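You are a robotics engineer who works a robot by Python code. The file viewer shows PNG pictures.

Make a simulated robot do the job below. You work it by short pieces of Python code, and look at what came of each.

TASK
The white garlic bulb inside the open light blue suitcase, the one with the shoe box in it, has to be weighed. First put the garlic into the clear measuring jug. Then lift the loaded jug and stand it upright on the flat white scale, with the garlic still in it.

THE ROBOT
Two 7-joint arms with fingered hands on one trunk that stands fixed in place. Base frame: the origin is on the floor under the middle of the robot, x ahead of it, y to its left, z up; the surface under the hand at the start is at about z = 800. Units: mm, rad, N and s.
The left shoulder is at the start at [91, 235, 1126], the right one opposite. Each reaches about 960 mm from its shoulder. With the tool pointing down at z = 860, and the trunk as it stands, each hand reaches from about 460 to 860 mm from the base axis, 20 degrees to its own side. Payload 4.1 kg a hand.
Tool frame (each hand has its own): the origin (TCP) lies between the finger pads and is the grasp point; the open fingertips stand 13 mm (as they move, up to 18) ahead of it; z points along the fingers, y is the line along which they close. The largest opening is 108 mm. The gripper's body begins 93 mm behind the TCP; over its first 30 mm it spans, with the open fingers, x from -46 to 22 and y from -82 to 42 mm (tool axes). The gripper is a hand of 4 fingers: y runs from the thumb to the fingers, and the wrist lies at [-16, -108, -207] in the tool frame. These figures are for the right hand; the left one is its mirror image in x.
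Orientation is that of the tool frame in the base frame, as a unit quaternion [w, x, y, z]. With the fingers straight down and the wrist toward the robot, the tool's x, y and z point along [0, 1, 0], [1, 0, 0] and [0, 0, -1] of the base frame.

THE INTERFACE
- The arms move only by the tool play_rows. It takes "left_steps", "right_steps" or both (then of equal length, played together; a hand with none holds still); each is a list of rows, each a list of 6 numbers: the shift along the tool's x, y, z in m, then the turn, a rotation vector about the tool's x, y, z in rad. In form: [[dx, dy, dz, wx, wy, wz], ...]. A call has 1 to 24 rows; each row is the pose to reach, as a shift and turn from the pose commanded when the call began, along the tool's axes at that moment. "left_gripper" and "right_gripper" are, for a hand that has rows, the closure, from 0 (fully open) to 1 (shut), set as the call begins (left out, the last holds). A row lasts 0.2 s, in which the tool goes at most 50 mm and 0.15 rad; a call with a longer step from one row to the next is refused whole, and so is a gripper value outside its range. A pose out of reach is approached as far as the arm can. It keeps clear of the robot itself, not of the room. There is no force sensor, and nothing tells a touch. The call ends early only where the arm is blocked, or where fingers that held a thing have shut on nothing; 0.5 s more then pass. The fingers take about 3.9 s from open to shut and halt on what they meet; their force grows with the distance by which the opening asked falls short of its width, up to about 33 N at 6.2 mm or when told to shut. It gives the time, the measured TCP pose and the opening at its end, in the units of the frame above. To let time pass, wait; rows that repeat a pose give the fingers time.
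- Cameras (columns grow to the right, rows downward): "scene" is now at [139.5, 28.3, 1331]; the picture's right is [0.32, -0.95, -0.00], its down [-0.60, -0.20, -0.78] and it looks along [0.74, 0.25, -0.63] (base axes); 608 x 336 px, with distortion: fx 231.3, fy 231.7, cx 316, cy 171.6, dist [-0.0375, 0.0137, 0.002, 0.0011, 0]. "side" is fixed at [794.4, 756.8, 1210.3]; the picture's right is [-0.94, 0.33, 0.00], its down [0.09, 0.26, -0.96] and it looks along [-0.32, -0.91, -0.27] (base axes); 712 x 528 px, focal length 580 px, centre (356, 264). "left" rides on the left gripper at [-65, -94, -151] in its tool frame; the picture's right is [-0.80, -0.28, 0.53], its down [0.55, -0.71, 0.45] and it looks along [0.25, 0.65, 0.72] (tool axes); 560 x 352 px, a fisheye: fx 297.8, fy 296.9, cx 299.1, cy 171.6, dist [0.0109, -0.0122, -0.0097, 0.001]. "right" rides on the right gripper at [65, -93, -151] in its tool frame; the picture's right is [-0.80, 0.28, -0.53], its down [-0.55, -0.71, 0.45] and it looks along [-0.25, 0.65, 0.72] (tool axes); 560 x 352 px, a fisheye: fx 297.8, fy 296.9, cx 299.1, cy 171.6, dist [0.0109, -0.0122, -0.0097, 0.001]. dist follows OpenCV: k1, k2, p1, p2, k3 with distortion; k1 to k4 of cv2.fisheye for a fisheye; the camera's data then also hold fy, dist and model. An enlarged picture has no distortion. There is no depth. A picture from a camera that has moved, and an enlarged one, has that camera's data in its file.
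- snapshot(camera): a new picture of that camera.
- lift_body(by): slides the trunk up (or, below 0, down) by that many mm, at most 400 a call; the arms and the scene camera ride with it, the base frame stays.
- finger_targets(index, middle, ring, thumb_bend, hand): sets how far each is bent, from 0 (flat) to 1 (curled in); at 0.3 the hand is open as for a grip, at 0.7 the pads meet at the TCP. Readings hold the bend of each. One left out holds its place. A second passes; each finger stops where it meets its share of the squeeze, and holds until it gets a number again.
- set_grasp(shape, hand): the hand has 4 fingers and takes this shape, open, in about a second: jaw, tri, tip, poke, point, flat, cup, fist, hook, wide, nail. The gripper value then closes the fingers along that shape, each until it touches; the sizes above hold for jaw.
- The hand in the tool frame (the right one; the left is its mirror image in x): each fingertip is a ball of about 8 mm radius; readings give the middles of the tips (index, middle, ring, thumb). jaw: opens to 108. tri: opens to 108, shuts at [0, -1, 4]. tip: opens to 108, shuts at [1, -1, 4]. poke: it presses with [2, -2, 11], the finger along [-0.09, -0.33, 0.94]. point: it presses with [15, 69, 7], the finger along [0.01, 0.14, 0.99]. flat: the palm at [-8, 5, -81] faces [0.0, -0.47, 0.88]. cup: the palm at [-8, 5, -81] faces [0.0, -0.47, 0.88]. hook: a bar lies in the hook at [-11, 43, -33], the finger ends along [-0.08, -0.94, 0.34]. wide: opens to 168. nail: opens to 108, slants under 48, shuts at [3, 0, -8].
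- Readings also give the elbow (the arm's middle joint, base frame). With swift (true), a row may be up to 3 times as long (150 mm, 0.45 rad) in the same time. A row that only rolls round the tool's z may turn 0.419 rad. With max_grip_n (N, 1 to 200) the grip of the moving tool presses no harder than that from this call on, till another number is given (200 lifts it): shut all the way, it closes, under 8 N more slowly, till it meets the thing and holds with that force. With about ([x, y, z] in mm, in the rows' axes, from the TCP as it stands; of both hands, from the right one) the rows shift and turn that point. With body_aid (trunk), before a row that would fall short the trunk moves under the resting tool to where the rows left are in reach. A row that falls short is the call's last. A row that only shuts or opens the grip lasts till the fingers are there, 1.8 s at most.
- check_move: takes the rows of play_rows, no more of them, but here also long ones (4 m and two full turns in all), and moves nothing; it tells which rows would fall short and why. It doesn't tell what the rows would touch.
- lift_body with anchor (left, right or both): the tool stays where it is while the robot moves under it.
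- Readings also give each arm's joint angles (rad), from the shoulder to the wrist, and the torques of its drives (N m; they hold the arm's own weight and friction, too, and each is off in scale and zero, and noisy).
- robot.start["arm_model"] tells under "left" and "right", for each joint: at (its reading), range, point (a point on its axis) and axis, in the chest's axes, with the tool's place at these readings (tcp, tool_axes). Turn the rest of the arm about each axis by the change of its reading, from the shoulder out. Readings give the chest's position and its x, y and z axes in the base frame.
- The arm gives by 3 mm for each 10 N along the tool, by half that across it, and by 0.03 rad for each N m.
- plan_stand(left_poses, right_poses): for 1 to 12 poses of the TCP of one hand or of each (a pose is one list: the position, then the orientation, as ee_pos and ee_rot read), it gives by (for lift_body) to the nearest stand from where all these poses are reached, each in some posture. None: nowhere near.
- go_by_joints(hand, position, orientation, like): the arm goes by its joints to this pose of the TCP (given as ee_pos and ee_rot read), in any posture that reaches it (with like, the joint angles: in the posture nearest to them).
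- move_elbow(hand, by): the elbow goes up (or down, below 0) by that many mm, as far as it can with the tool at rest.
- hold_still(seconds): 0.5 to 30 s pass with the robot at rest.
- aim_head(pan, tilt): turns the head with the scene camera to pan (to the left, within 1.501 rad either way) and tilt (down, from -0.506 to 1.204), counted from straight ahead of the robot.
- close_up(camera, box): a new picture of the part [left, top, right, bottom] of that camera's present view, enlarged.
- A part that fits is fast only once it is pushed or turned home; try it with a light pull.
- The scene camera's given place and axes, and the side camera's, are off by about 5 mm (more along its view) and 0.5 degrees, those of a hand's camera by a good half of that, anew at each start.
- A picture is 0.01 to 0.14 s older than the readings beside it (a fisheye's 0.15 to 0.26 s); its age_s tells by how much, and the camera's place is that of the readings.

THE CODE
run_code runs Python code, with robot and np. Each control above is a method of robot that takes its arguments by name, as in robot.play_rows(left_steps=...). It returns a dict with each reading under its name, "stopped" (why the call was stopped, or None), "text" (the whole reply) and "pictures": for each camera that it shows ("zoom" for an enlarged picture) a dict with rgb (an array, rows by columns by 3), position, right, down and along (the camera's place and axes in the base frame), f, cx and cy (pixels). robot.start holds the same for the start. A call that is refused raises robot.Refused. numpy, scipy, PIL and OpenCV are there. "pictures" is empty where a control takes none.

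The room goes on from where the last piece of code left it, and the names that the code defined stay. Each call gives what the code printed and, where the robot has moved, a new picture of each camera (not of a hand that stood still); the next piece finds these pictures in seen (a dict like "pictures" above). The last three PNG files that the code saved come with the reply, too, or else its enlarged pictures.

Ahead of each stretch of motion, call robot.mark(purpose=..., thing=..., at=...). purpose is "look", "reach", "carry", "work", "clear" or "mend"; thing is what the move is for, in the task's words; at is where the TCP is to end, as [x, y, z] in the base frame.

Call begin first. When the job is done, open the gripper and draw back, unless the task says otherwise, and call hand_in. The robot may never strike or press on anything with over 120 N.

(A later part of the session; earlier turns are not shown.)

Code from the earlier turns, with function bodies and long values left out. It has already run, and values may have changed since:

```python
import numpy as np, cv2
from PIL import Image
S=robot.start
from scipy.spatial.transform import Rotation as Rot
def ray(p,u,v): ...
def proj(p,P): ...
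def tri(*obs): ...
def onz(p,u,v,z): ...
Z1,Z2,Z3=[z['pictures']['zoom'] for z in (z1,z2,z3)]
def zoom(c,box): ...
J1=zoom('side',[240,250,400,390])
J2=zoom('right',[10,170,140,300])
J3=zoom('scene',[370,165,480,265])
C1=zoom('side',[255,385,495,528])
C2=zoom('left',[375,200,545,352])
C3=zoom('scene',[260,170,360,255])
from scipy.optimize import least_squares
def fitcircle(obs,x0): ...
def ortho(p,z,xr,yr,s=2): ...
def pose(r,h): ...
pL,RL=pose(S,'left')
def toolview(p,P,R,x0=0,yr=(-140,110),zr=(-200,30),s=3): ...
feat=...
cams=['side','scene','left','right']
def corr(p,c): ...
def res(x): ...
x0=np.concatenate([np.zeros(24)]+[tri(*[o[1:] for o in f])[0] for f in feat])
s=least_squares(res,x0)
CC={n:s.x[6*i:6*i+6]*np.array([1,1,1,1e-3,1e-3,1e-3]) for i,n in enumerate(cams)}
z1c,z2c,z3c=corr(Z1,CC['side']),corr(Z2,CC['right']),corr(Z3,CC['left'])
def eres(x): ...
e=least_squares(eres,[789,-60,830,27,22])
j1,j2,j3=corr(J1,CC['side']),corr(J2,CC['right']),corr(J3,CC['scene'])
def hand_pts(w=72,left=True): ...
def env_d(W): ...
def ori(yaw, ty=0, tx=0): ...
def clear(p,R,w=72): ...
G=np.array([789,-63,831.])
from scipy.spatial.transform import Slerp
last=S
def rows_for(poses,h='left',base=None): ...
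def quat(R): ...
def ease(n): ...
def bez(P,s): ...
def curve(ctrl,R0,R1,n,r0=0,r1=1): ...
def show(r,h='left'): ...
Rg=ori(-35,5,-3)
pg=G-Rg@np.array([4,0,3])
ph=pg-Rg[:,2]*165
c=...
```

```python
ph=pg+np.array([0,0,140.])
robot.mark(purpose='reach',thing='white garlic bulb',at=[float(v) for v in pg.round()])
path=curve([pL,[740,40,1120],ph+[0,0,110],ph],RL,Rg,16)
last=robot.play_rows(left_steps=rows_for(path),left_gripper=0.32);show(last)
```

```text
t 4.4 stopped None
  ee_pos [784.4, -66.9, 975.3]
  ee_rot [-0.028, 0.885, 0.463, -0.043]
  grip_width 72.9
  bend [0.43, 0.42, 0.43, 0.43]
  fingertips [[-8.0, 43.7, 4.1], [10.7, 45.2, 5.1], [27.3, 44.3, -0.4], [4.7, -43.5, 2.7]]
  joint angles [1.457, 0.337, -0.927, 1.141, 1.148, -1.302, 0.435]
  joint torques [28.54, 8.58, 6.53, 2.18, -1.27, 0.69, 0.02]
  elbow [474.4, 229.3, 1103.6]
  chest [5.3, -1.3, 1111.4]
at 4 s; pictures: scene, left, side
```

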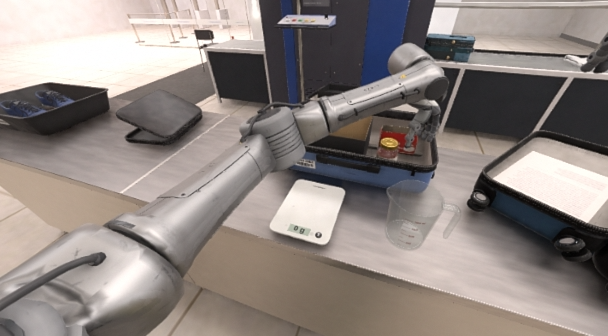

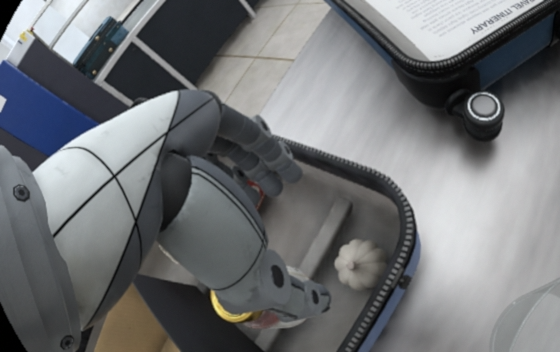

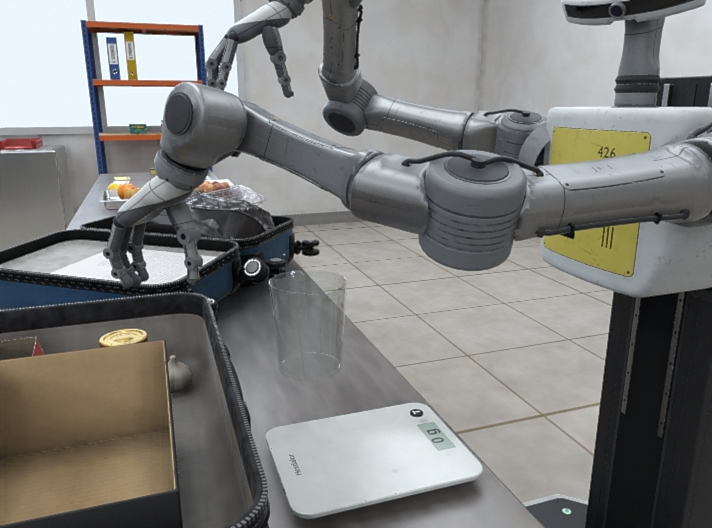

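```python
A1=zoom('left',[290,180,440,330]);A2=zoom('side',[85,190,245,310]);A3=zoom('right',[80,60,210,190])
p1,R1_=pose(last,'left');tips=np.array(last['left_fingertips'])@R1_.T+p1;print(tips.round(1))
print(proj(A1,tips).round(),proj(A2,tips).round(),proj(corr(A2,CC['side']),tips).round(),proj(A3,tips).round(),sep='\n')
print({k:v for k,v in A1.items() if k!='rgb'});print({k:v for k,v in A3.items() if k!='rgb'})
print(Rot.from_matrix(Rg.T@R1_).as_rotvec())
```

```text
[[815.1 -98.3 967.7]
 [826.9 -83.8 965.7]
 [836.1 -69.7 970.4]
 [751.3 -38.2 976.3]]
[[ 33. -13.]
 [-28.  27.]
 [-94.  57.]
 [110. 376.]]
[[274. 378.]
 [236. 400.]
 [203. 402.]
 [488. 385.]]
[[269. 403.]
 [231. 425.]
 [198. 427.]
 [482. 409.]]
[[398. 291.]
 [386. 265.]
 [374. 235.]
 [198. 283.]]
{'position': array([ 687.4,  -67.3, 1137.3]), 'right': array([-0.7388, -0.4898, -0.463 ]), 'down': array([-0.3115,  0.8573, -0.4098]), 'along': array([ 0.5976, -0.1586, -0.7859]), 'f': 906.3, 'cx': 35.6, 'cy': -25.7, 'age_s': 0.192}
{'position': array([ 521.5, -216. , 1377.5]), 'right': array([ 0.2853, -0.7981,  0.5307]), 'down': array([-0.7064, -0.5494, -0.4462]), 'along': array([ 0.6477, -0.2476, -0.7205]), 'f': 849.2, 'cx': 821.9, 'cy': 457.4, 'age_s': 0.229}
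[ 0.00211431  0.00180533 -0.00192939]
at 4 s; pictures: 021_zoom.png, 022_zoom.png, 023_zoom.png
```

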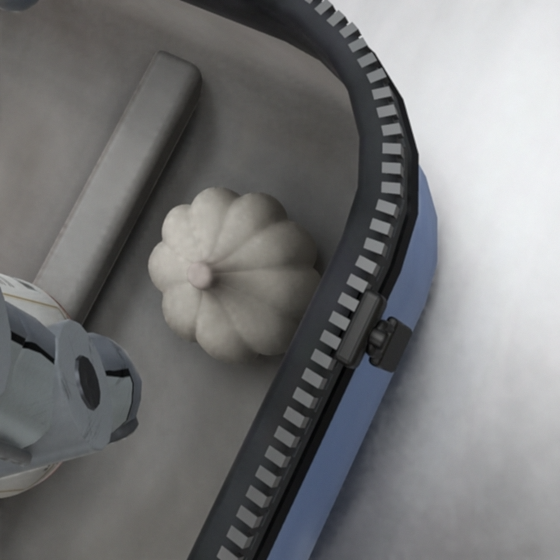

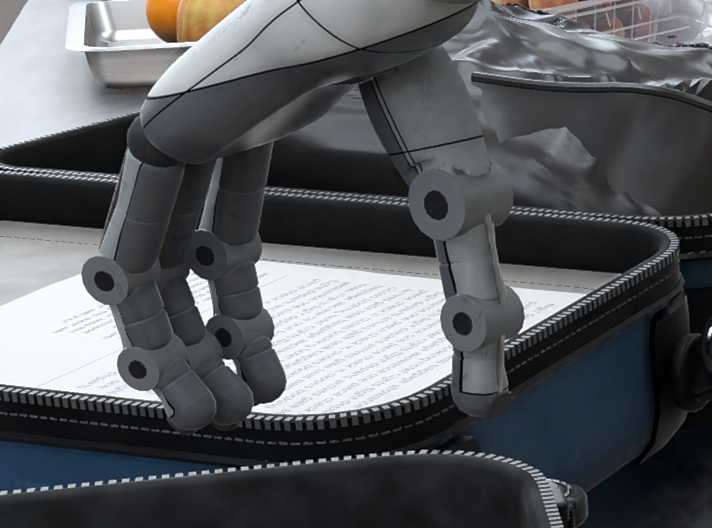

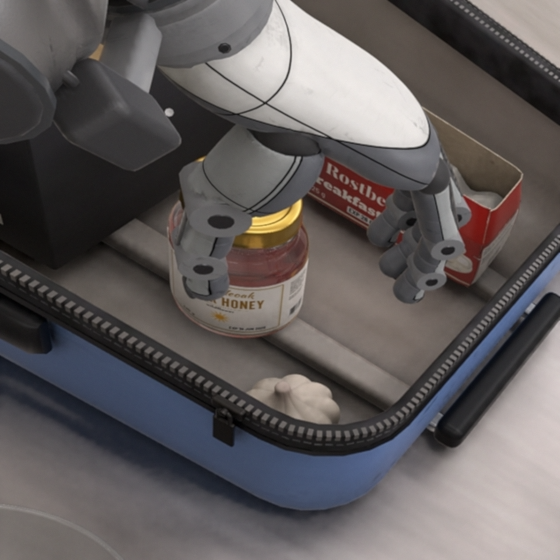

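```python
feat[0].append(('left',A1,201,275));feat[0].append(('right',A3,283,387))
feat[2]=[('right',Z2,221,362),('left',Z3,380,291),('left',A1,380,337),('right',A3,225,419)]
feat.append([('left',Z3,265,266),('left',A1,199,68)]);feat.append([('left',Z3,243,254),('left',A1,161,52)])
known=[('side',A2,262,381,0),('side',A2,229,400,1),('side',A2,191,406,2),('side',A2,477,391,3),('right',A3,407,290,0),('right',A3,392,264,1),('right',A3,380,234,2),('right',A3,203,285,3)]
def res2(x):
    r=list(res(x));c={n:x[6*i:6*i+6]*np.array([1,1,1,1e-3,1e-3,1e-3]) for i,n in enumerate(cams)}
    for n,p,u,v,i in known:
        o,d=ray(corr(p,c[n]),u,v);r+=list(np.cross(tips[i]-o,d)/0.8)
    return np.array(r)
x0=np.concatenate([np.zeros(24)]+[tri(*[o[1:] for o in f])[0] for f in feat])
s=least_squares(res2,x0,loss='soft_l1');CC={n:s.x[6*i:6*i+6]*np.array([1,1,1,1e-3,1e-3,1e-3]) for i,n in enumerate(cams)}
print(s.x[:24].reshape(4,6).round(1));print(s.x[24:].reshape(-1,3).round(1),s.cost)
z1c,z2c,z3c,a1c=corr(Z1,CC['side']),corr(Z2,CC['right']),corr(Z3,CC['left']),corr(A1,CC['left'])
def eres(x):
    r=[]
    for p,pts in[(a1c,[(149,268),(166,215),(215,187),(270,197),(312,237),(230,361),(170,325),(280,354)]),(z1c,[(368,315),(360,280),(340,262),(360,355),(330,380),(290,397)]),(z2c,[(350,360),(340,337),(300,318),(262,325),(247,338)]),(z3c,[(185,355),(190,335),(215,316),(250,311),(275,318)])]:
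        for u,v in pts:
            o,d=ray(p,u,v);sc=np.array([1,1,x[3]/x[4]]);o2=(o-x[:3])*sc;d2=d*sc;d2/=np.linalg.norm(d2)
            r.append(np.linalg.norm(np.cross(o2,d2))-x[3])
    return r
e=least_squares(eres,[789,-60,830,27,22]);print('garlic',e.x.round(1),np.round(e.fun,1))
for z in(926,929,932,935):
    print(z,'near',onz(z1c,530,230,z),onz(z2c,100,277,z),onz(z3c,190,388,z),onz(a1c,277,457,z),'right',onz(z2c,500,260,z),onz(z3c,300,113,z),onz(corr(A2,CC['side']),200,473,z))
print('inner edge',[onz(a1c,u,v,931)[:2] for u,v in[(190,558),(280,370),(358,190),(359,130),(345,80),(310,45),(230,15)]])
print('rail',[onz(a1c,u,v,815)[:2] for u,v in[(199,72),(90,315),(158,54),(35,280)]])
j1,j2,j3=corr(J1,CC['side']),corr(J2,CC['right']),corr(J3,CC['scene'])
print('rim',fitcircle([(j1,[(165,122),(200,92),(320,75),(420,88),(458,114),(200,150)]),(j2,[(350,120),(420,137),(460,190),(440,245),(380,288),(310,305),(240,293)]),(j3,[(255,50),(320,67),(360,103),(371,135),(345,166),(300,173),(250,157)])],[580,-74,945,58]))
print('base',fitcircle([(j1,[(320,494),(230,478),(420,470),(200,447),(438,440)]),(j3,[(235,283),(200,267),(175,235),(270,278),(292,258)]),(j2,[(350,317),(400,306),(435,278)])],[580,-74,800,48]))
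Image.fromarray(np.hstack([ortho(a1c,828,(700,900),(-160,20),3),ortho(a1c,931,(700,900),(-160,20),3)])).save('o1.png')
```

```text
[[-1.5  2.5  1.  -0.9  0.3 -2.2]
 [ 1.7 -0.6 -5.9 17.7 -2.  -5.5]
 [ 1.3 -2.1 -1.8  7.8  7.6  2.4]
 [ 2.3  3.  -3.   1.9  5.6 -1.6]]
[[ 7.860e+02 -5.750e+01  8.574e+02]
 [ 8.422e+02  1.240e+01  9.233e+02]
 [ 7.228e+02 -6.830e+01  9.245e+02]
 [ 4.928e+02  1.456e+02  8.200e+02]
 [ 5.045e+02  2.308e+02  8.181e+02]
 [ 5.045e+02  1.709e+02  8.182e+02]
 [ 4.809e+02  2.309e+02  8.182e+02]
 [ 4.806e+02  1.707e+02  8.181e+02]
 [ 5.668e+02  2.486e+02  8.182e+02]
 [ 6.695e+02  2.195e+02  8.182e+02]
 [ 5.750e+02 -3.000e-01  9.453e+02]
 [ 8.365e+02 -1.214e+02  8.178e+02]
 [ 8.538e+02 -1.209e+02  8.186e+02]] 30.528352617397694
garlic [789.  -62.3 822.1  28.3  22.9] [ 0.5  0.7 -0.2 -0.7  0.4  0.3 -0.   1.1 -0.2  0.2 -0.6  1.2 -0.2 -0.5
 -0.9  0.1 -0.1 -0.6 -1.3 -1.1  1.   1.4  0.1 -0.4]
926 near [729.4 127.6 926. ] [728.6  -9.7 926. ] [730.   19.6 926. ] [730.7 -36.6 926. ] right [ 852.  -125.4  926. ] [ 843.8 -135.2  926. ] [ 839.8 -139.5  926. ]
929 near [730.1 134.3 929. ] [727.2 -11.1 929. ] [728.4  20.9 929. ] [730.1 -37.  929. ] right [ 849.8 -126.   929. ] [ 841.3 -132.7  929. ] [ 839.3 -130.   929. ]
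932 near [730.8 140.9 932. ] [725.9 -12.4 932. ] [726.8  22.3 932. ] [729.5 -37.5 932. ] right [ 847.6 -126.5  932. ] [ 838.9 -130.1  932. ] [ 838.8 -120.6  932. ]
935 near [731.4 147.5 935. ] [724.5 -13.8 935. ] [725.3  23.6 935. ] [728.9 -38.  935. ] right [ 845.4 -127.1  935. ] [ 836.4 -127.5  935. ] [ 838.3 -111.1  935. ]
inner edge [array([736.2, -11.5]), array([736.3, -52. ]), array([737.9, -92.8]), array([ 743.2, -104.8]), array([ 750.7, -114. ]), array([ 761.6, -118.6]), array([ 783. , -118.3])]
rail [array([ 836.8, -120.5]), array([830.3, -22.2]), array([ 856. , -120.4]), array([856.7, -21.2])]
rim (array([580.2, -70. , 942.8,  58.9]), np.float64(6.5))
base (array([578.1, -67.7, 800. ,  49. ]), np.float64(4.4))
at 4 s; pictures: o1.png
```

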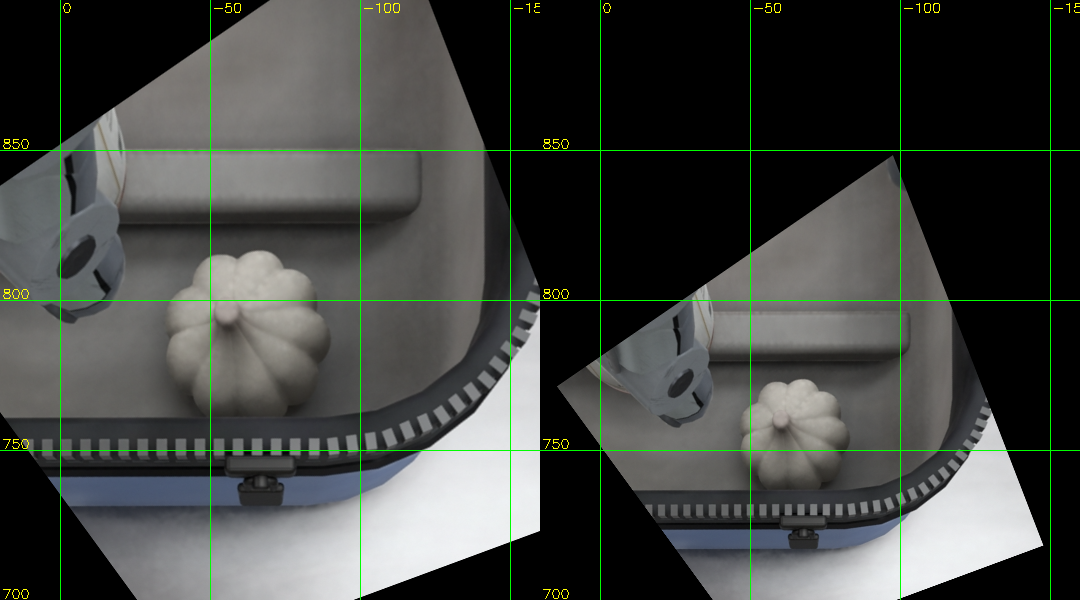

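```python
a2c,a3c=corr(A2,CC['side']),corr(A3,CC['right'])
def capaxis(uv2,uv3):
    o2,d2=ray(a2c,*uv2);o3,d3=ray(a3c,*uv3)
    o2=R1_.T@(o2-p1);d2=R1_.T@d2;o3=R1_.T@(o3-p1);d3=R1_.T@d3
    t=np.linalg.solve(np.array([d2[1:],-d3[1:]]).T,(o3-o2)[1:]);return (o2+t[0]*d2).round(1),(o3+t[1]*d3).round(1)
print('idx PIP',capaxis((207,255),(448,250)));print('idx DIP',capaxis((225,338),(433,283)))
print('th MCP',capaxis((435,204),(221,222)));print('th IP',capaxis((462,323),(203,270)))
def onx(p,u,v,x):
    o,d=ray(p,u,v);o=R1_.T@(o-p1);d=R1_.T@d;return (o+d*(x-o[0])/d[0]).round(1)
for x in(38,42,46):print('ring',onx(a2c,104,280,x),onx(a2c,137,369,x))
```

```text
idx PIP (array([ -0.7,  48.9, -41.9]), array([-19.9,  48.9, -41.9]))
idx DIP (array([ -1.6,  49.8, -13.6]), array([-17.8,  49.8, -13.6]))
th MCP (array([ 16.6, -49.2, -60.8]), array([-15.3, -49.2, -60.8]))
th IP (array([ 16.3, -50.3, -22.9]), array([ -8.4, -50.3, -22.9]))
ring [ 38.   57.2 -45.5] [ 38.   52.7 -16.5]
ring [ 42.   53.8 -46.6] [ 42.   49.4 -17.9]
ring [ 46.   50.4 -47.8] [ 46.   46.  -19.2]
at 4 s; pictures: none, as the robot has not moved
```

```python
def hand_pts(w=73,left=True):
    e=(w-73)/2;P=[]
    def seg(a,b,ra,rb,n=6):
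        for s in np.linspace(0,1,n):P.append(list(np.array(a)*(1-s)+np.array(b)*s)+[ra*(1-s)+rb*s])
    for xm,xt,dy,dz in[(-13,-8,-1,0),(14,10.7,1.5,1),(40,27.3,0,-4.5)]:
        m=(xm,31+dy,-88);p=(xm*.5+xt*.5,51.5+dy+.55*e,-42+dz);d=(xm*.2+xt*.8,51+dy/2+.85*e,-13+dz);tp=(xt,44+e+dy/2,4+dz)
        seg(m,p,11,10.5);seg(p,d,10.5,9.5);seg(d,tp,9.5,8.2,4)
    mc=(1,-48+.3*e,-60);ip=(4,-49.5-.3*e,-22)
    seg((0,-26,-100),mc,17,15.5);seg(mc,ip,13,12);seg(ip,(4.7,-43.5-e,2.7),11,9,4)
    for x in(-10,12,36):seg((x,28,-92),(x*.7+4,-60,-128),14,24,8)
    seg((16,-65,-140),(16,-108,-207),36,45)
    P.append([-65,-94,-151,25])
    return np.array(P,float)
def env_d(W):
    x,y,z=W.T;D={}
    rc=38;qx=np.abs(x-(737+1085)/2)-((1085-737)/2-rc);qy=np.abs(y-(-120+420)/2)-((420+120)/2-rc)
    sd=np.hypot(np.maximum(qx,0),np.maximum(qy,0))+np.minimum(np.maximum(qx,qy),0)-rc
    h=np.abs(sd-7)-7;D['wall']=np.where(z>933,np.hypot(np.maximum(h,0),z-933),h)
    def cyl(cx,cy,r,zt):
        h=np.hypot(x-cx,y-cy)-r;return np.where(z>zt,np.hypot(np.maximum(h,0),z-zt),h)
    D['honey']=np.minimum(cyl(843,11,38,903),cyl(843,11,29,925))
    def box(lo,hi):
        q=np.maximum(np.array(lo)-W,W-np.array(hi));return np.linalg.norm(np.maximum(q,0),axis=1)+np.minimum(q.max(1),0)
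    D['shoe']=box((798,86,800),(995,400,941));D['rail']=box((832,-122,790),(858,400,816))
    return D
G=np.array([789,-62.5,823.5])
for yaw in range(-90,-25,5):
  best=[]
  for ty in range(-10,11,2):
    for tx in range(-10,11,2):
        R=ori(yaw,ty,tx);p=G-R@np.array([3,0,3]);c=clear(p,R,73)
        wr=p+R@np.array([16,-108,-207]);d=np.linalg.norm(wr-[91,235,1126])
        best.append((round(min(c['wall'],c['honey']-2,c['rail']+2)-0.1*abs(ty)-0.1*abs(tx),1),yaw,ty,tx,c,round(d)))
  best.sort(key=lambda a:-a[0]);print(best[0])
```

```text
(-2.1, -90, -10, 10, {'wall': -0.1, 'honey': 3.9, 'shoe': 18.3, 'rail': 21.8}, 701)
(-2.4, -85, -8, 6, {'wall': -1.0, 'honey': 3.0, 'shoe': 24.1, 'rail': 16.8}, 705)
(-2.5, -80, -10, 4, {'wall': -0.7, 'honey': 0.9, 'shoe': 20.2, 'rail': 15.3}, 699)
(-2.5, -75, -8, 2, {'wall': -1.5, 'honey': 2.2, 'shoe': 27.2, 'rail': 11.7}, 697)
(-1.8, -70, -8, 0, {'wall': -1.0, 'honey': 1.8, 'shoe': 28.7, 'rail': 9.7}, 693)
(-1.6, -65, -6, -2, {'wall': -0.8, 'honey': 1.6, 'shoe': 34.4, 'rail': 6.7}, 692)
(-1.0, -60, -4, -2, {'wall': -0.4, 'honey': 4.8, 'shoe': 44.0, 'rail': 5.0}, 687)
(0.3, -55, -2, -4, {'wall': 0.9, 'honey': 3.4, 'shoe': 47.9, 'rail': 2.6}, 688)
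(1.3, -50, 0, -4, {'wall': 1.7, 'honey': 5.7, 'shoe': 55.8, 'rail': 1.1}, 685)
(0.5, -45, 2, -2, {'wall': 1.8, 'honey': 10.7, 'shoe': 68.2, 'rail': -1.1}, 681)
(-0.7, -40, 0, -6, {'wall': 0.1, 'honey': 3.1, 'shoe': 60.8, 'rail': -2.1}, 675)
(-2.0, -35, 0, -6, {'wall': -1.4, 'honey': 3.4, 'shoe': 65.4, 'rail': -3.1}, 669)
(-3.3, -30, 2, -4, {'wall': -1.9, 'honey': 5.9, 'shoe': 75.3, 'rail': -4.7}, 669)
at 4 s; pictures: none, as the robot has not moved
```

```python
Rg=ori(-48,1,-3);pg=G-Rg@np.array([3,0,3.5]);print(pg,[clear(pg+[0,0,dz],Rg,68) for dz in(0,30,60,90)])
pm=pg+[0,0,48]
path=curve([p1,[pg[0],pg[1],955],[pg[0],pg[1],950],pm],R1_,Rg,10,0,0.4)
for p,R in path:print(p.round(1),clear(p,R,69))
last=robot.play_rows(left_steps=rows_for(path),left_gripper=0.36);show(last)
B1=zoom('side',[100,270,250,410]);B3=zoom('right',[80,80,200,190]);B2=zoom('left',[250,130,440,320])
```

```text
[786.95239737 -64.42944015 827.15165499] [{'wall': 2.5, 'honey': 8.4, 'shoe': 61.7, 'rail': 1.3}, {'wall': 2.5, 'honey': 26.4, 'shoe': 72.9, 'rail': 27.8}, {'wall': 2.5, 'honey': 42.2, 'shoe': 89.6, 'rail': 57.3}, {'wall': 4.2, 'honey': 43.7, 'shoe': 105.9, 'rail': 87.1}]
[785.  -66.4 970.7] {'wall': 30.0, 'honey': 58.0, 'shoe': 125.9, 'rail': 137.7}
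[785.8 -65.6 962.6] {'wall': 23.9, 'honey': 54.8, 'shoe': 121.5, 'rail': 130.2}
[786.4 -64.9 951.7] {'wall': 16.7, 'honey': 52.2, 'shoe': 115.4, 'rail': 120.2}
[786.8 -64.6 939. ] {'wall': 10.4, 'honey': 51.9, 'shoe': 108.8, 'rail': 108.5}
[786.9 -64.5 925.3] {'wall': 4.9, 'honey': 46.6, 'shoe': 106.1, 'rail': 95.2}
[786.9 -64.4 911.7] {'wall': 3.6, 'honey': 43.0, 'shoe': 105.8, 'rail': 81.6}
[786.9 -64.4 898.9] {'wall': 2.7, 'honey': 42.5, 'shoe': 97.5, 'rail': 68.9}
[787.  -64.4 888. ] {'wall': 2.3, 'honey': 42.5, 'shoe': 90.1, 'rail': 58.1}
[787.  -64.4 879.8] {'wall': 2.3, 'honey': 42.0, 'shoe': 85.0, 'rail': 49.9}
[787.  -64.4 875.2] {'wall': 2.3, 'honey': 41.1, 'shoe': 82.2, 'rail': 45.4}
t 6.9 stopped None
  ee_pos [788.1, -64.1, 875.3]
  ee_rot [0.002, 0.933, 0.359, -0.026]
  grip_width 69.3
  bend [0.45, 0.44, 0.44, 0.44]
  fingertips [[-8.2, 42.6, 3.6], [10.1, 41.6, 3.9], [26.8, 43.0, 0.2], [3.4, -42.2, 3.7]]
  joint angles [1.293, 0.319, -0.927, 1.127, 1.159, -1.108, 0.134]
  joint torques [27.95, 8.36, 5.9, 2.57, -1.08, 0.87, -0.07]
  elbow [466.7, 241.6, 1040.8]
  chest [5.4, -1.4, 1111.4]
at 7 s; pictures: scene, left, side, 025_zoom.png, 026_zoom.png, 027_zoom.png
```

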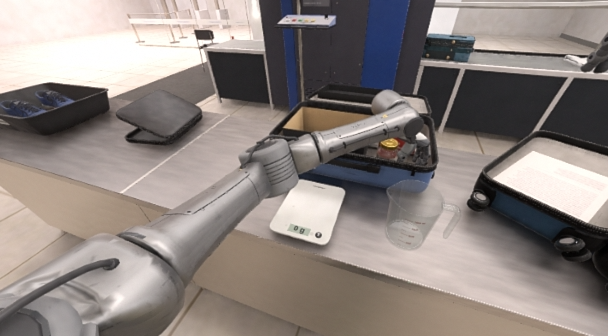

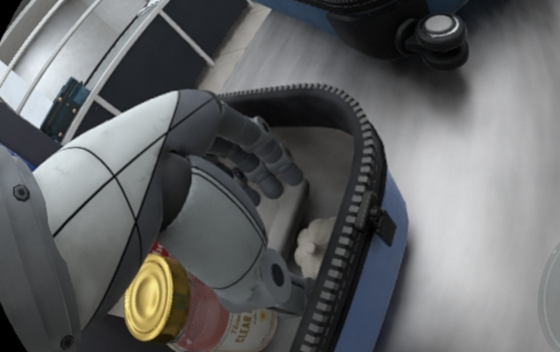

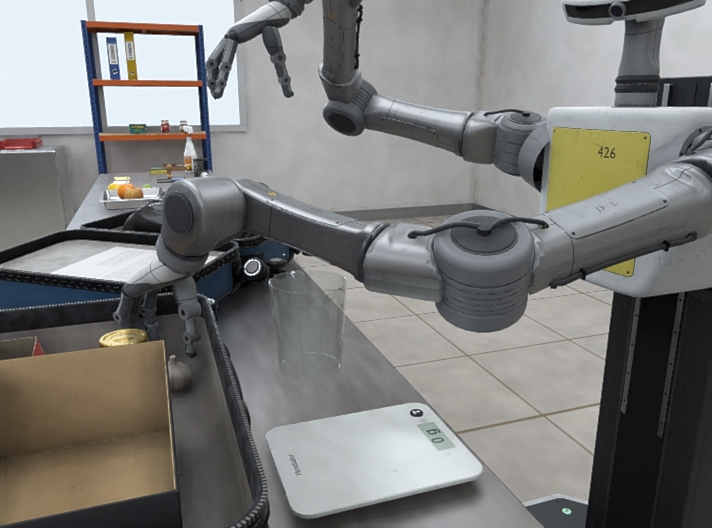

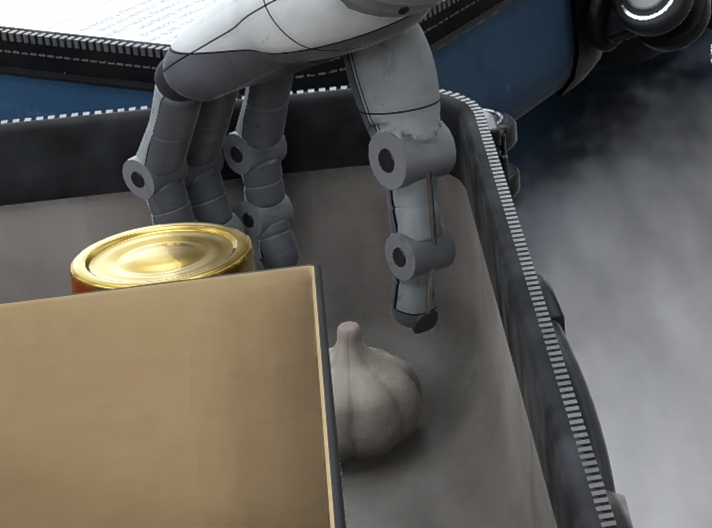

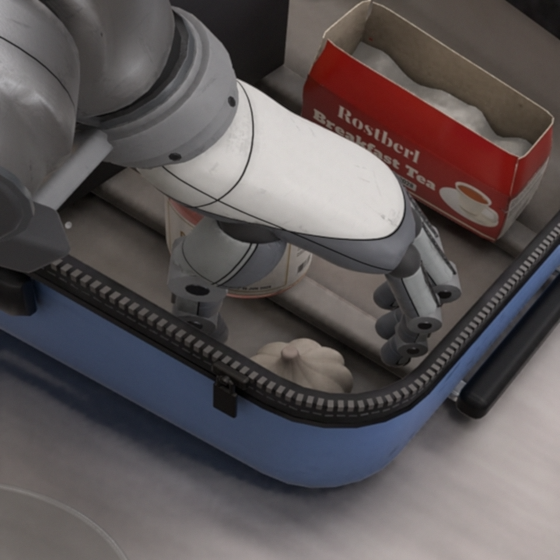

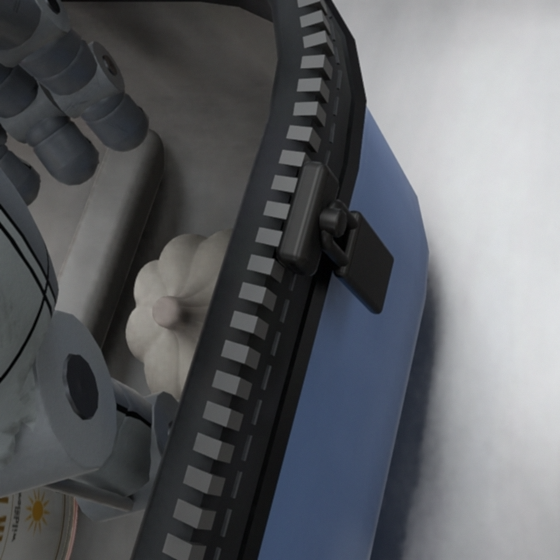

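```python
p2,R2=pose(last,'left');tips2=np.array(last['left_fingertips'])@R2.T+p2;print(tips2.round(1))
b1,b2,b3=corr(B1,CC['side']),corr(B2,CC['left']),corr(B3,CC['right'])
print(proj(b1,tips2).round(),proj(b2,tips2).round(),proj(B2,tips2).round(),proj(b3,tips2).round(),sep='\n')
print(tri((b1,348,327),(b2,170,312),(b3,288,354)),tri((b2,170,312),(a1c,201,275),(z3c,238,325)),tri((B2,170,312),(A1,201,275),(Z3,238,325)),B2['f'])
```

```text
[[ 810.4 -101.3  871.5]
 [ 823.3  -88.3  870.3]
 [ 836.8  -78.1  873.1]
 [ 762.2  -30.6  872.1]]
[[276. 255.]
 [242. 275.]
 [204. 283.]
 [415. 307.]]
[[128. 125.]
 [ 79. 163.]
 [ 26. 184.]
 [196. 442.]]
[[134. 128.]
 [ 85. 165.]
 [ 32. 187.]
 [201. 440.]]
[[394. 355.]
 [387. 328.]
 [386. 300.]
 [205. 338.]]
(array([786.6, -57.5, 855.9]), [0.3, 1.1, 0.9]) (array([785.3, -56.8, 859.1]), [0.5, 0.3, 0.3]) (array([783.9, -56.7, 867.1]), [1.6, 0.9, 1.1]) 748.3
at 7 s; pictures: none, as the robot has not moved
```

```python
pg=np.array([787.3,-64.2,827.5])
path=curve([p2,pg],R2,Rg,6)
last=robot.play_rows(left_steps=rows_for(path));show(last)
pn,Rn=pose(last,'left')
if last['stopped'] is None and np.linalg.norm(pn-pg)<3.5:
    last=robot.play_rows(left_steps=[[0]*6],left_gripper=1.0,max_grip_n=12);show(last)
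B1=zoom('side',[100,290,250,430]);B3=zoom('right',[80,80,200,190])
```

```text
t 8.5 stopped None
  ee_pos [786.5, -65.5, 829.5]
  ee_rot [0.004, 0.934, 0.356, -0.024]
  grip_width 69.3
  bend [0.45, 0.44, 0.45, 0.44]
  fingertips [[-8.2, 42.6, 3.6], [10.1, 41.6, 3.9], [28.1, 43.1, -0.4], [3.4, -42.2, 3.7]]
  joint angles [1.239, 0.29, -0.946, 1.091, 1.127, -1.045, 0.098]
  joint torques [23.71, 6.9, 3.96, 2.76, -0.42, 0.2, -0.06]
  elbow [458.1, 241.3, 1014.7]
  chest [5.3, -1.0, 1111.8]
t 10.4 stopped None
  ee_pos [788.3, -64.0, 829.8]
  ee_rot [0.003, 0.935, 0.355, -0.027]
  grip_width 44.9
  bend [0.54, 0.53, 0.58, 0.54]
  fingertips [[-9.5, 28.1, 3.9], [9.7, 29.6, 4.9], [26.3, 23.7, 1.0], [2.8, -33.0, 2.8]]
  joint angles [1.241, 0.29, -0.942, 1.084, 1.136, -1.047, 0.091]
  joint torques [25.54, 6.79, 4.15, 2.26, -0.8, 0.33, -0.08]
  elbow [459.4, 239.1, 1017.3]
  chest [5.4, -1.3, 1111.7]
at 10 s; pictures: scene, left, side, 031_zoom.png, 032_zoom.png
```

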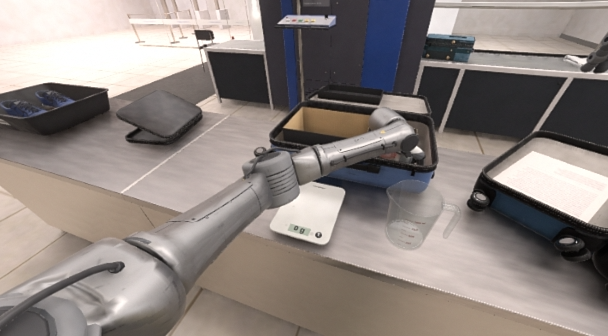

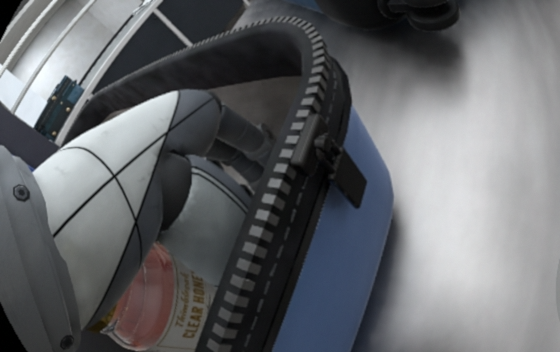

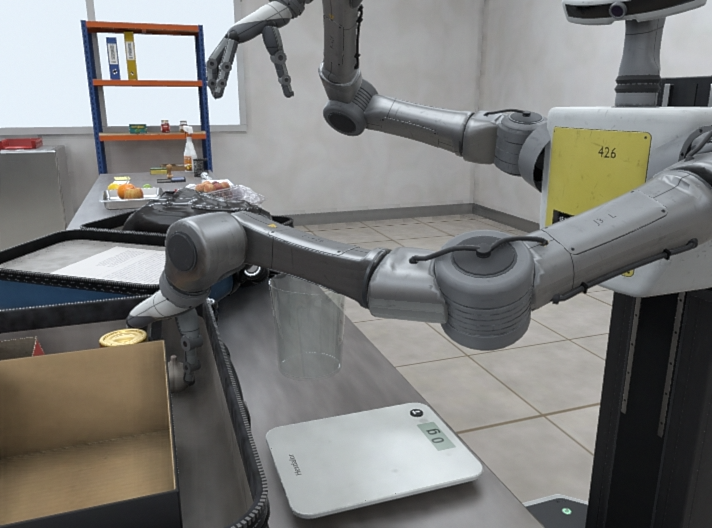

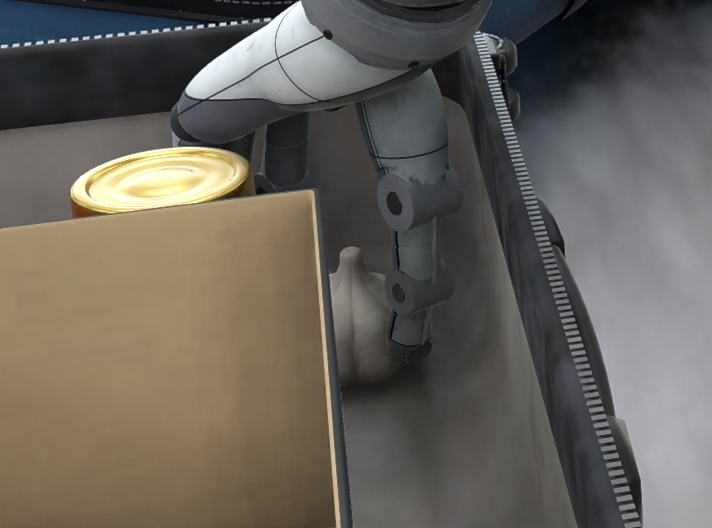

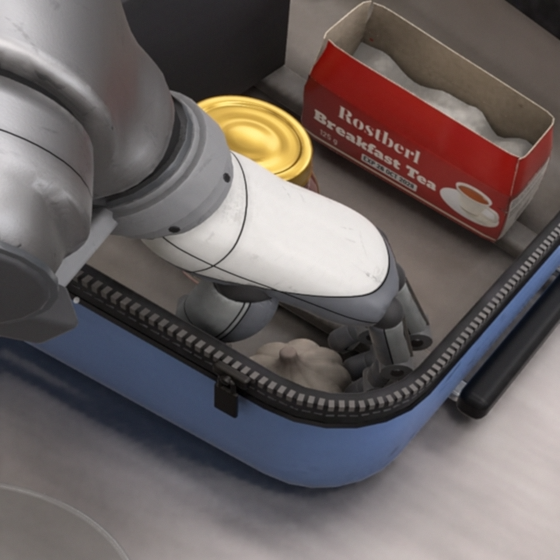

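```python
p3,R3=pose(last,'left')
JC=np.array([580,-70.])
Rr=ori(-35,0,0);pr=np.r_[JC,985.]-Rr@np.array([8,0,0])
robot.mark(purpose='carry',thing='white garlic bulb',at=[float(pr[0].round()),float(pr[1].round()),925.])
path=curve([p3,[790,-63,960],[795,-63,1040],[790,-63,1040],[pr[0]+20,pr[1],1050],pr],R3,Rr,22,0.35,0.95)
for p,R in path:print(p.round(1),clear(p,R,47)['wall'])
last=robot.play_rows(left_steps=rows_for(path));show(last)
D1=zoom('side',[235,170,385,310]);D2=zoom('left',[220,110,450,340]);D3=zoom('scene',[365,130,485,255])
```

```text
[788.4 -64.  836.1] 5.1
[788.5 -63.9 845.8] 5.2
[788.7 -63.8 858.6] 5.5
[789.  -63.7 874. ] 5.8
[789.3 -63.6 891.8] 7.6
[789.5 -63.5 911.6] 10.4
[789.3 -63.4 933.1] 15.6
[788.1 -63.4 956. ] 25.9
[784.4 -63.6 979.5] 42.9
[ 775.1  -64.2 1002.1] 60.6
[ 757.3  -65.4 1019.1] 74.6
[ 734.2  -66.9 1028.1] 83.5
[ 710.   -68.5 1031.5] 84.8
[ 686.2  -70.1 1031.7] 85.2
[ 663.5  -71.5 1029.7] 87.4
[ 642.3  -72.9 1026. ] 92.4
[ 623.2  -74.  1020.8] 97.5
[ 606.7  -75.  1014.4] 102.8
[ 593.2  -75.8 1006.9] 107.5
[583.6 -76.3 998.7] 110.4
[577.9 -76.5 990.8] 111.1
[575.4 -76.6 985. ] 110.1
t 15.3 stopped None
  ee_pos [574.6, -77.1, 982.3]
  ee_rot [-0.002, 0.887, 0.462, -0.003]
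  grip_width 43.3
  bend [0.54, 0.53, 0.58, 0.54]
  fingertips [[-9.4, 27.6, 4.5], [9.7, 29.6, 4.9], [26.3, 23.7, 1.0], [2.8, -33.0, 2.8]]
  joint angles [1.288, 0.506, -0.955, 2.073, 0.937, -1.585, 1.042]
  joint torques [22.78, 6.29, 7.91, 0.47, -1.53, 0.5, 0.06]
  elbow [458.2, 313.9, 1056.8]
  chest [5.4, -1.1, 1109.8]
at 15 s; pictures: scene, left, side, 035_zoom.png, 036_zoom.png, 037_zoom.png
```

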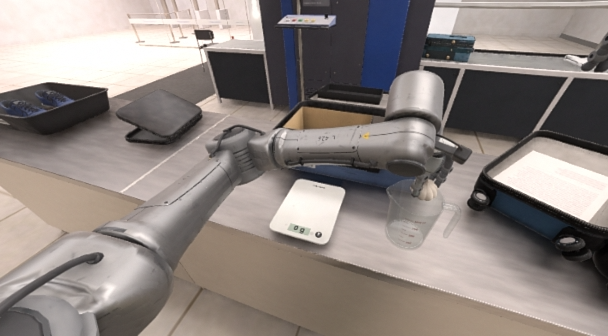

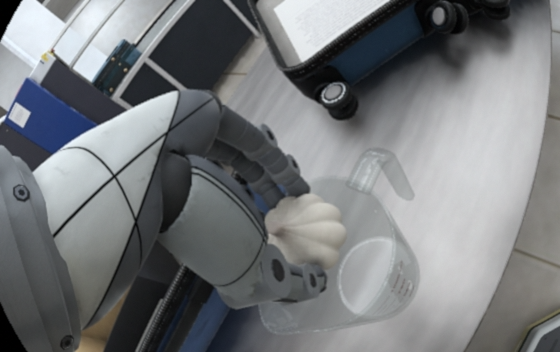

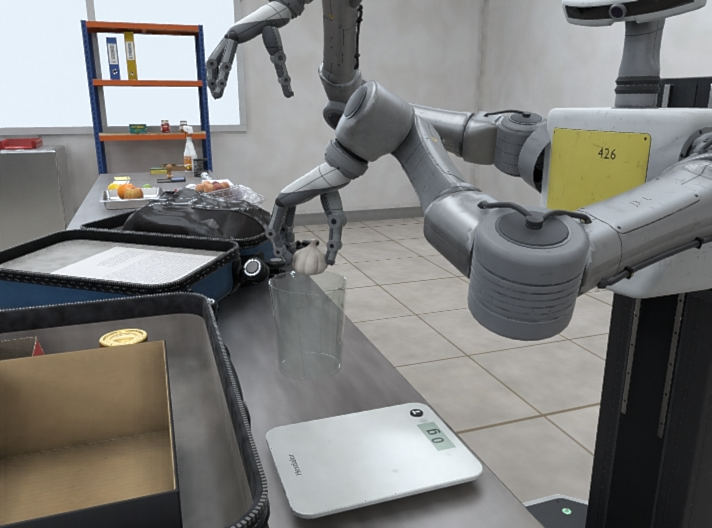

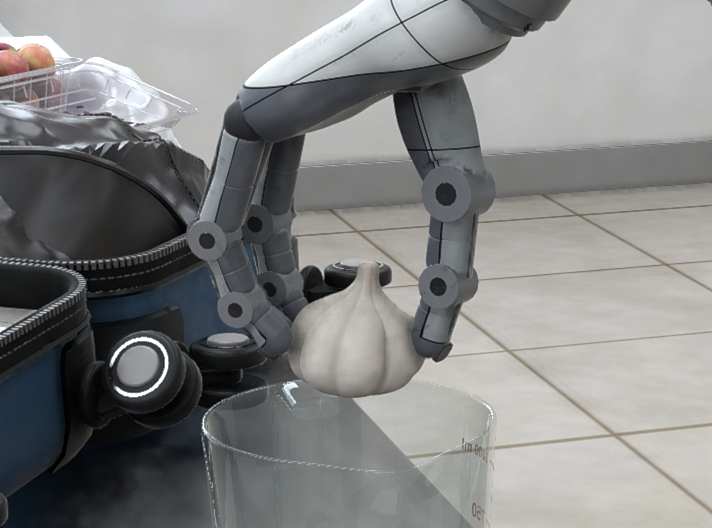

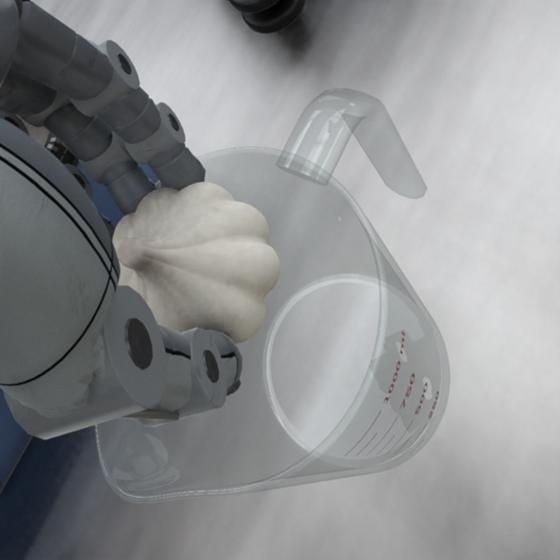

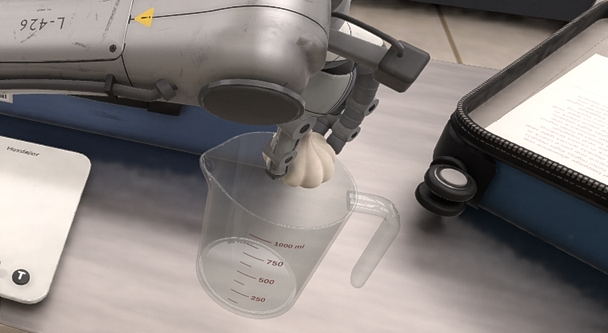

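```python
d1,d2,d3=corr(D1,CC['side']),corr(D2,CC['left']),corr(D3,CC['scene'])
print('rim',fitcircle([(d1,[(202,425),(240,394),(440,388),(495,415),(240,454),(320,467)]),(d2,[(240,147),(345,187),(378,250),(386,320),(362,400),(320,450)]),(j2,[(350,120),(420,137),(460,190),(440,245),(380,288),(310,305)])],[580,-70,945,58]))
print('base',fitcircle([(j1,[(320,494),(230,478),(420,470),(200,447),(438,440)]),(d2,[(450,372),(437,425),(400,462),(263,362)]),(j2,[(350,317),(400,306),(435,278)])],[580,-74,800,48]))
print('spout',tri((d1,408,473),(d2,120,497),(j2,206,158),(d3,201,158)))
Image.fromarray(np.hstack([ortho(d2,944,(490,670),(-190,20),3),ortho(j2,944,(490,670),(-190,20),3)])).save('o1.png')
p4,R4=pose(last,'left')
D4=zoom('right',[0,150,130,280]);d4=corr(D4,CC['right'])
Image.fromarray(D4['rgb']).save('o2.png')
def onx(p,u,v,x,P,R):
    o,d=ray(p,u,v);o=R.T@(o-P);d=R.T@d;return (o+d*(x-o[0])/d[0]).round(1)
print('thumb',onx(d1,446,194,15,p4,R4),onx(d1,438,287,14,p4,R4),onx(d2,139,344,-13,p4,R4),onx(d2,211,366,-9,p4,R4))
print('ring',onx(d1,206,241,42,p4,R4),onx(d1,234,310,38,p4,R4))
print('index',onx(d1,254,224,-1,p4,R4),onx(d1,268,290,-2,p4,R4),onx(d2,125,63,-20,p4,R4),onx(d2,173,122,-18,p4,R4))
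```

```text
rim (array([579.9, -69.3, 945.5,  59.3]), np.float64(3.6))
base (array([578.8, -67.5, 801.6,  49.1]), np.float64(3.1))
spout (array([5.751e+02, 3.000e-01, 9.452e+02]), [1.3, 1.4, 0.8, 0.9])
thumb [ 15.  -45.9 -60.2] [ 14.  -41.6 -22.5] [-13.  -46.4 -57.7] [ -9.  -42.8 -22.7]
ring [ 42.   44.  -42.6] [ 38.   35.2 -14.3]
index [ -1.   41.7 -40.3] [ -2.   37.2 -12.6] [-20.   46.1 -36. ] [-18.   39.   -9.8]
at 15 s; pictures: o1.png, o2.png
```

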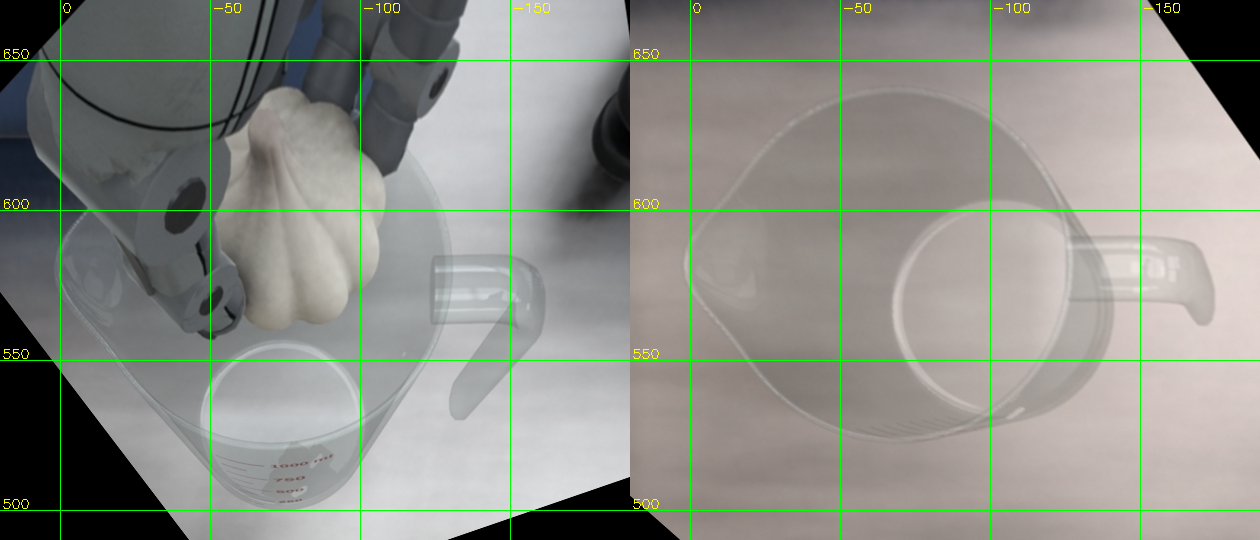

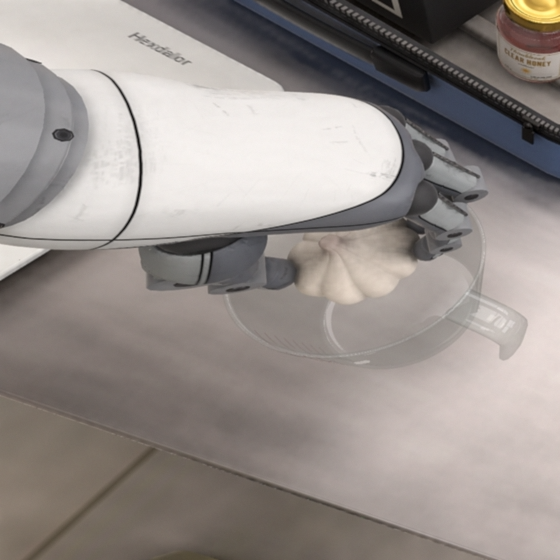

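```python
JC=np.array([580,-69.5])
prel=np.r_[JC,928.]-Rr@np.array([8,0.5,0])
last=robot.play_rows(left_steps=rows_for(curve([p4,prel],R4,Rr,6)));show(last)
if last['stopped'] is None:
    robot.mark(purpose='clear',thing='white garlic bulb',at=[float(prel[0].round()),float(prel[1].round()),974.])
    last=robot.play_rows(left_steps=[[0]*6],left_gripper=0.5);show(last)
E1=zoom('side',[235,200,385,390]);E3=zoom('scene',[365,130,485,255])
```

```text
t 17.0 stopped None
  ee_pos [577.0, -76.5, 928.2]
  ee_rot [0.002, 0.886, 0.463, 0.001]
  grip_width 43.3
  bend [0.54, 0.53, 0.58, 0.54]
  fingertips [[-9.4, 27.6, 4.5], [9.7, 29.6, 4.9], [26.3, 23.7, 1.0], [2.8, -33.0, 2.8]]
  joint angles [1.204, 0.504, -1.038, 2.075, 0.815, -1.513, 1.044]
  joint torques [21.62, 6.26, 8.28, 1.94, -1.78, 0.6, 0.03]
  elbow [449.7, 318.9, 1024.7]
  chest [5.3, -1.4, 1110.3]
t 18.5 stopped None
  ee_pos [576.9, -76.4, 928.5]
  ee_rot [0.003, 0.886, 0.463, 0.001]
  grip_width 52.5
  bend [0.51, 0.5, 0.54, 0.5]
  fingertips [[-9.1, 33.8, 4.6], [9.6, 34.5, 4.2], [27.1, 28.7, 1.3], [3.8, -36.3, 2.9]]
  joint angles [1.204, 0.504, -1.038, 2.075, 0.817, -1.513, 1.044]
  joint torques [22.68, 5.7, 7.78, 2.18, -1.64, 0.55, -0.05]
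  elbow [449.7, 318.9, 1024.7]
  chest [5.1, -1.4, 1110.3]
at 19 s; pictures: scene, left, side, 042_zoom.png, 043_zoom.png
```

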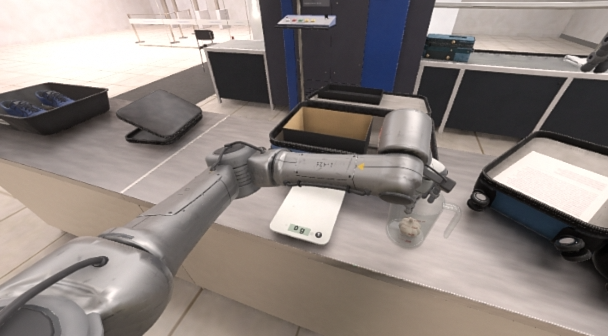

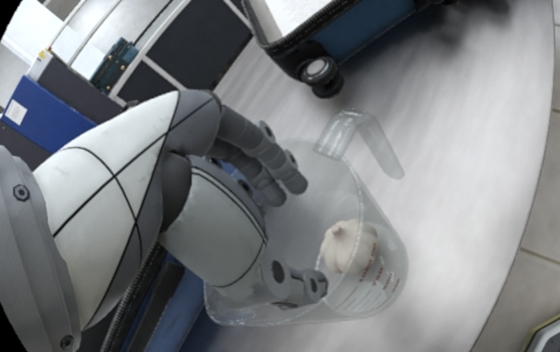

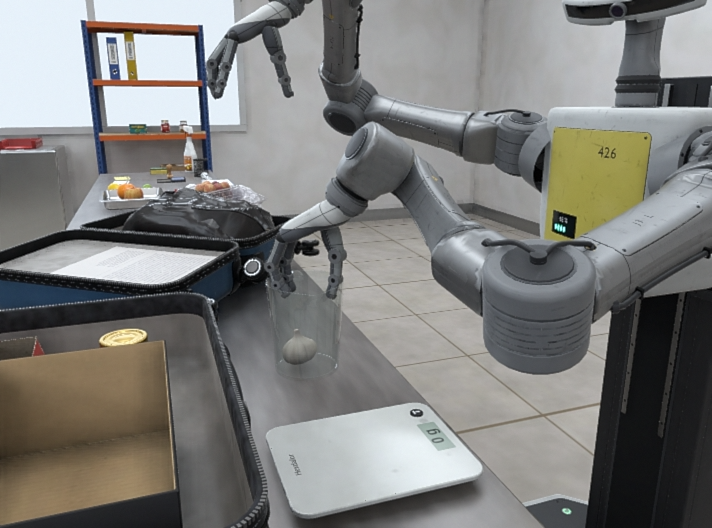

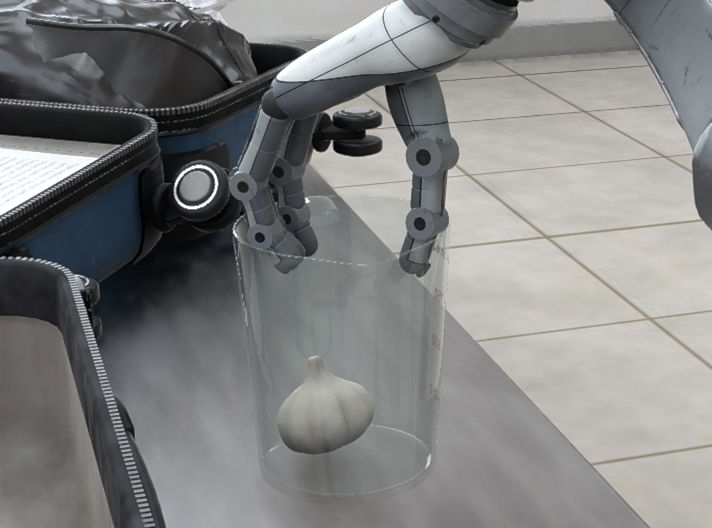

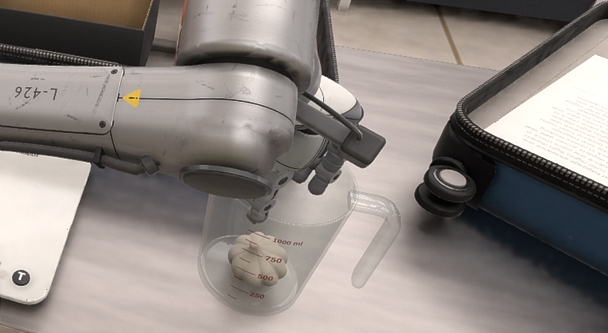

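```python
E1=zoom('side',[240,250,400,390]);E3=zoom('scene',[370,165,480,265]);E2=zoom('left',[190,100,430,340])
```

```text
at 23 s; pictures: 045_zoom.png, 046_zoom.png, 047_zoom.png
```

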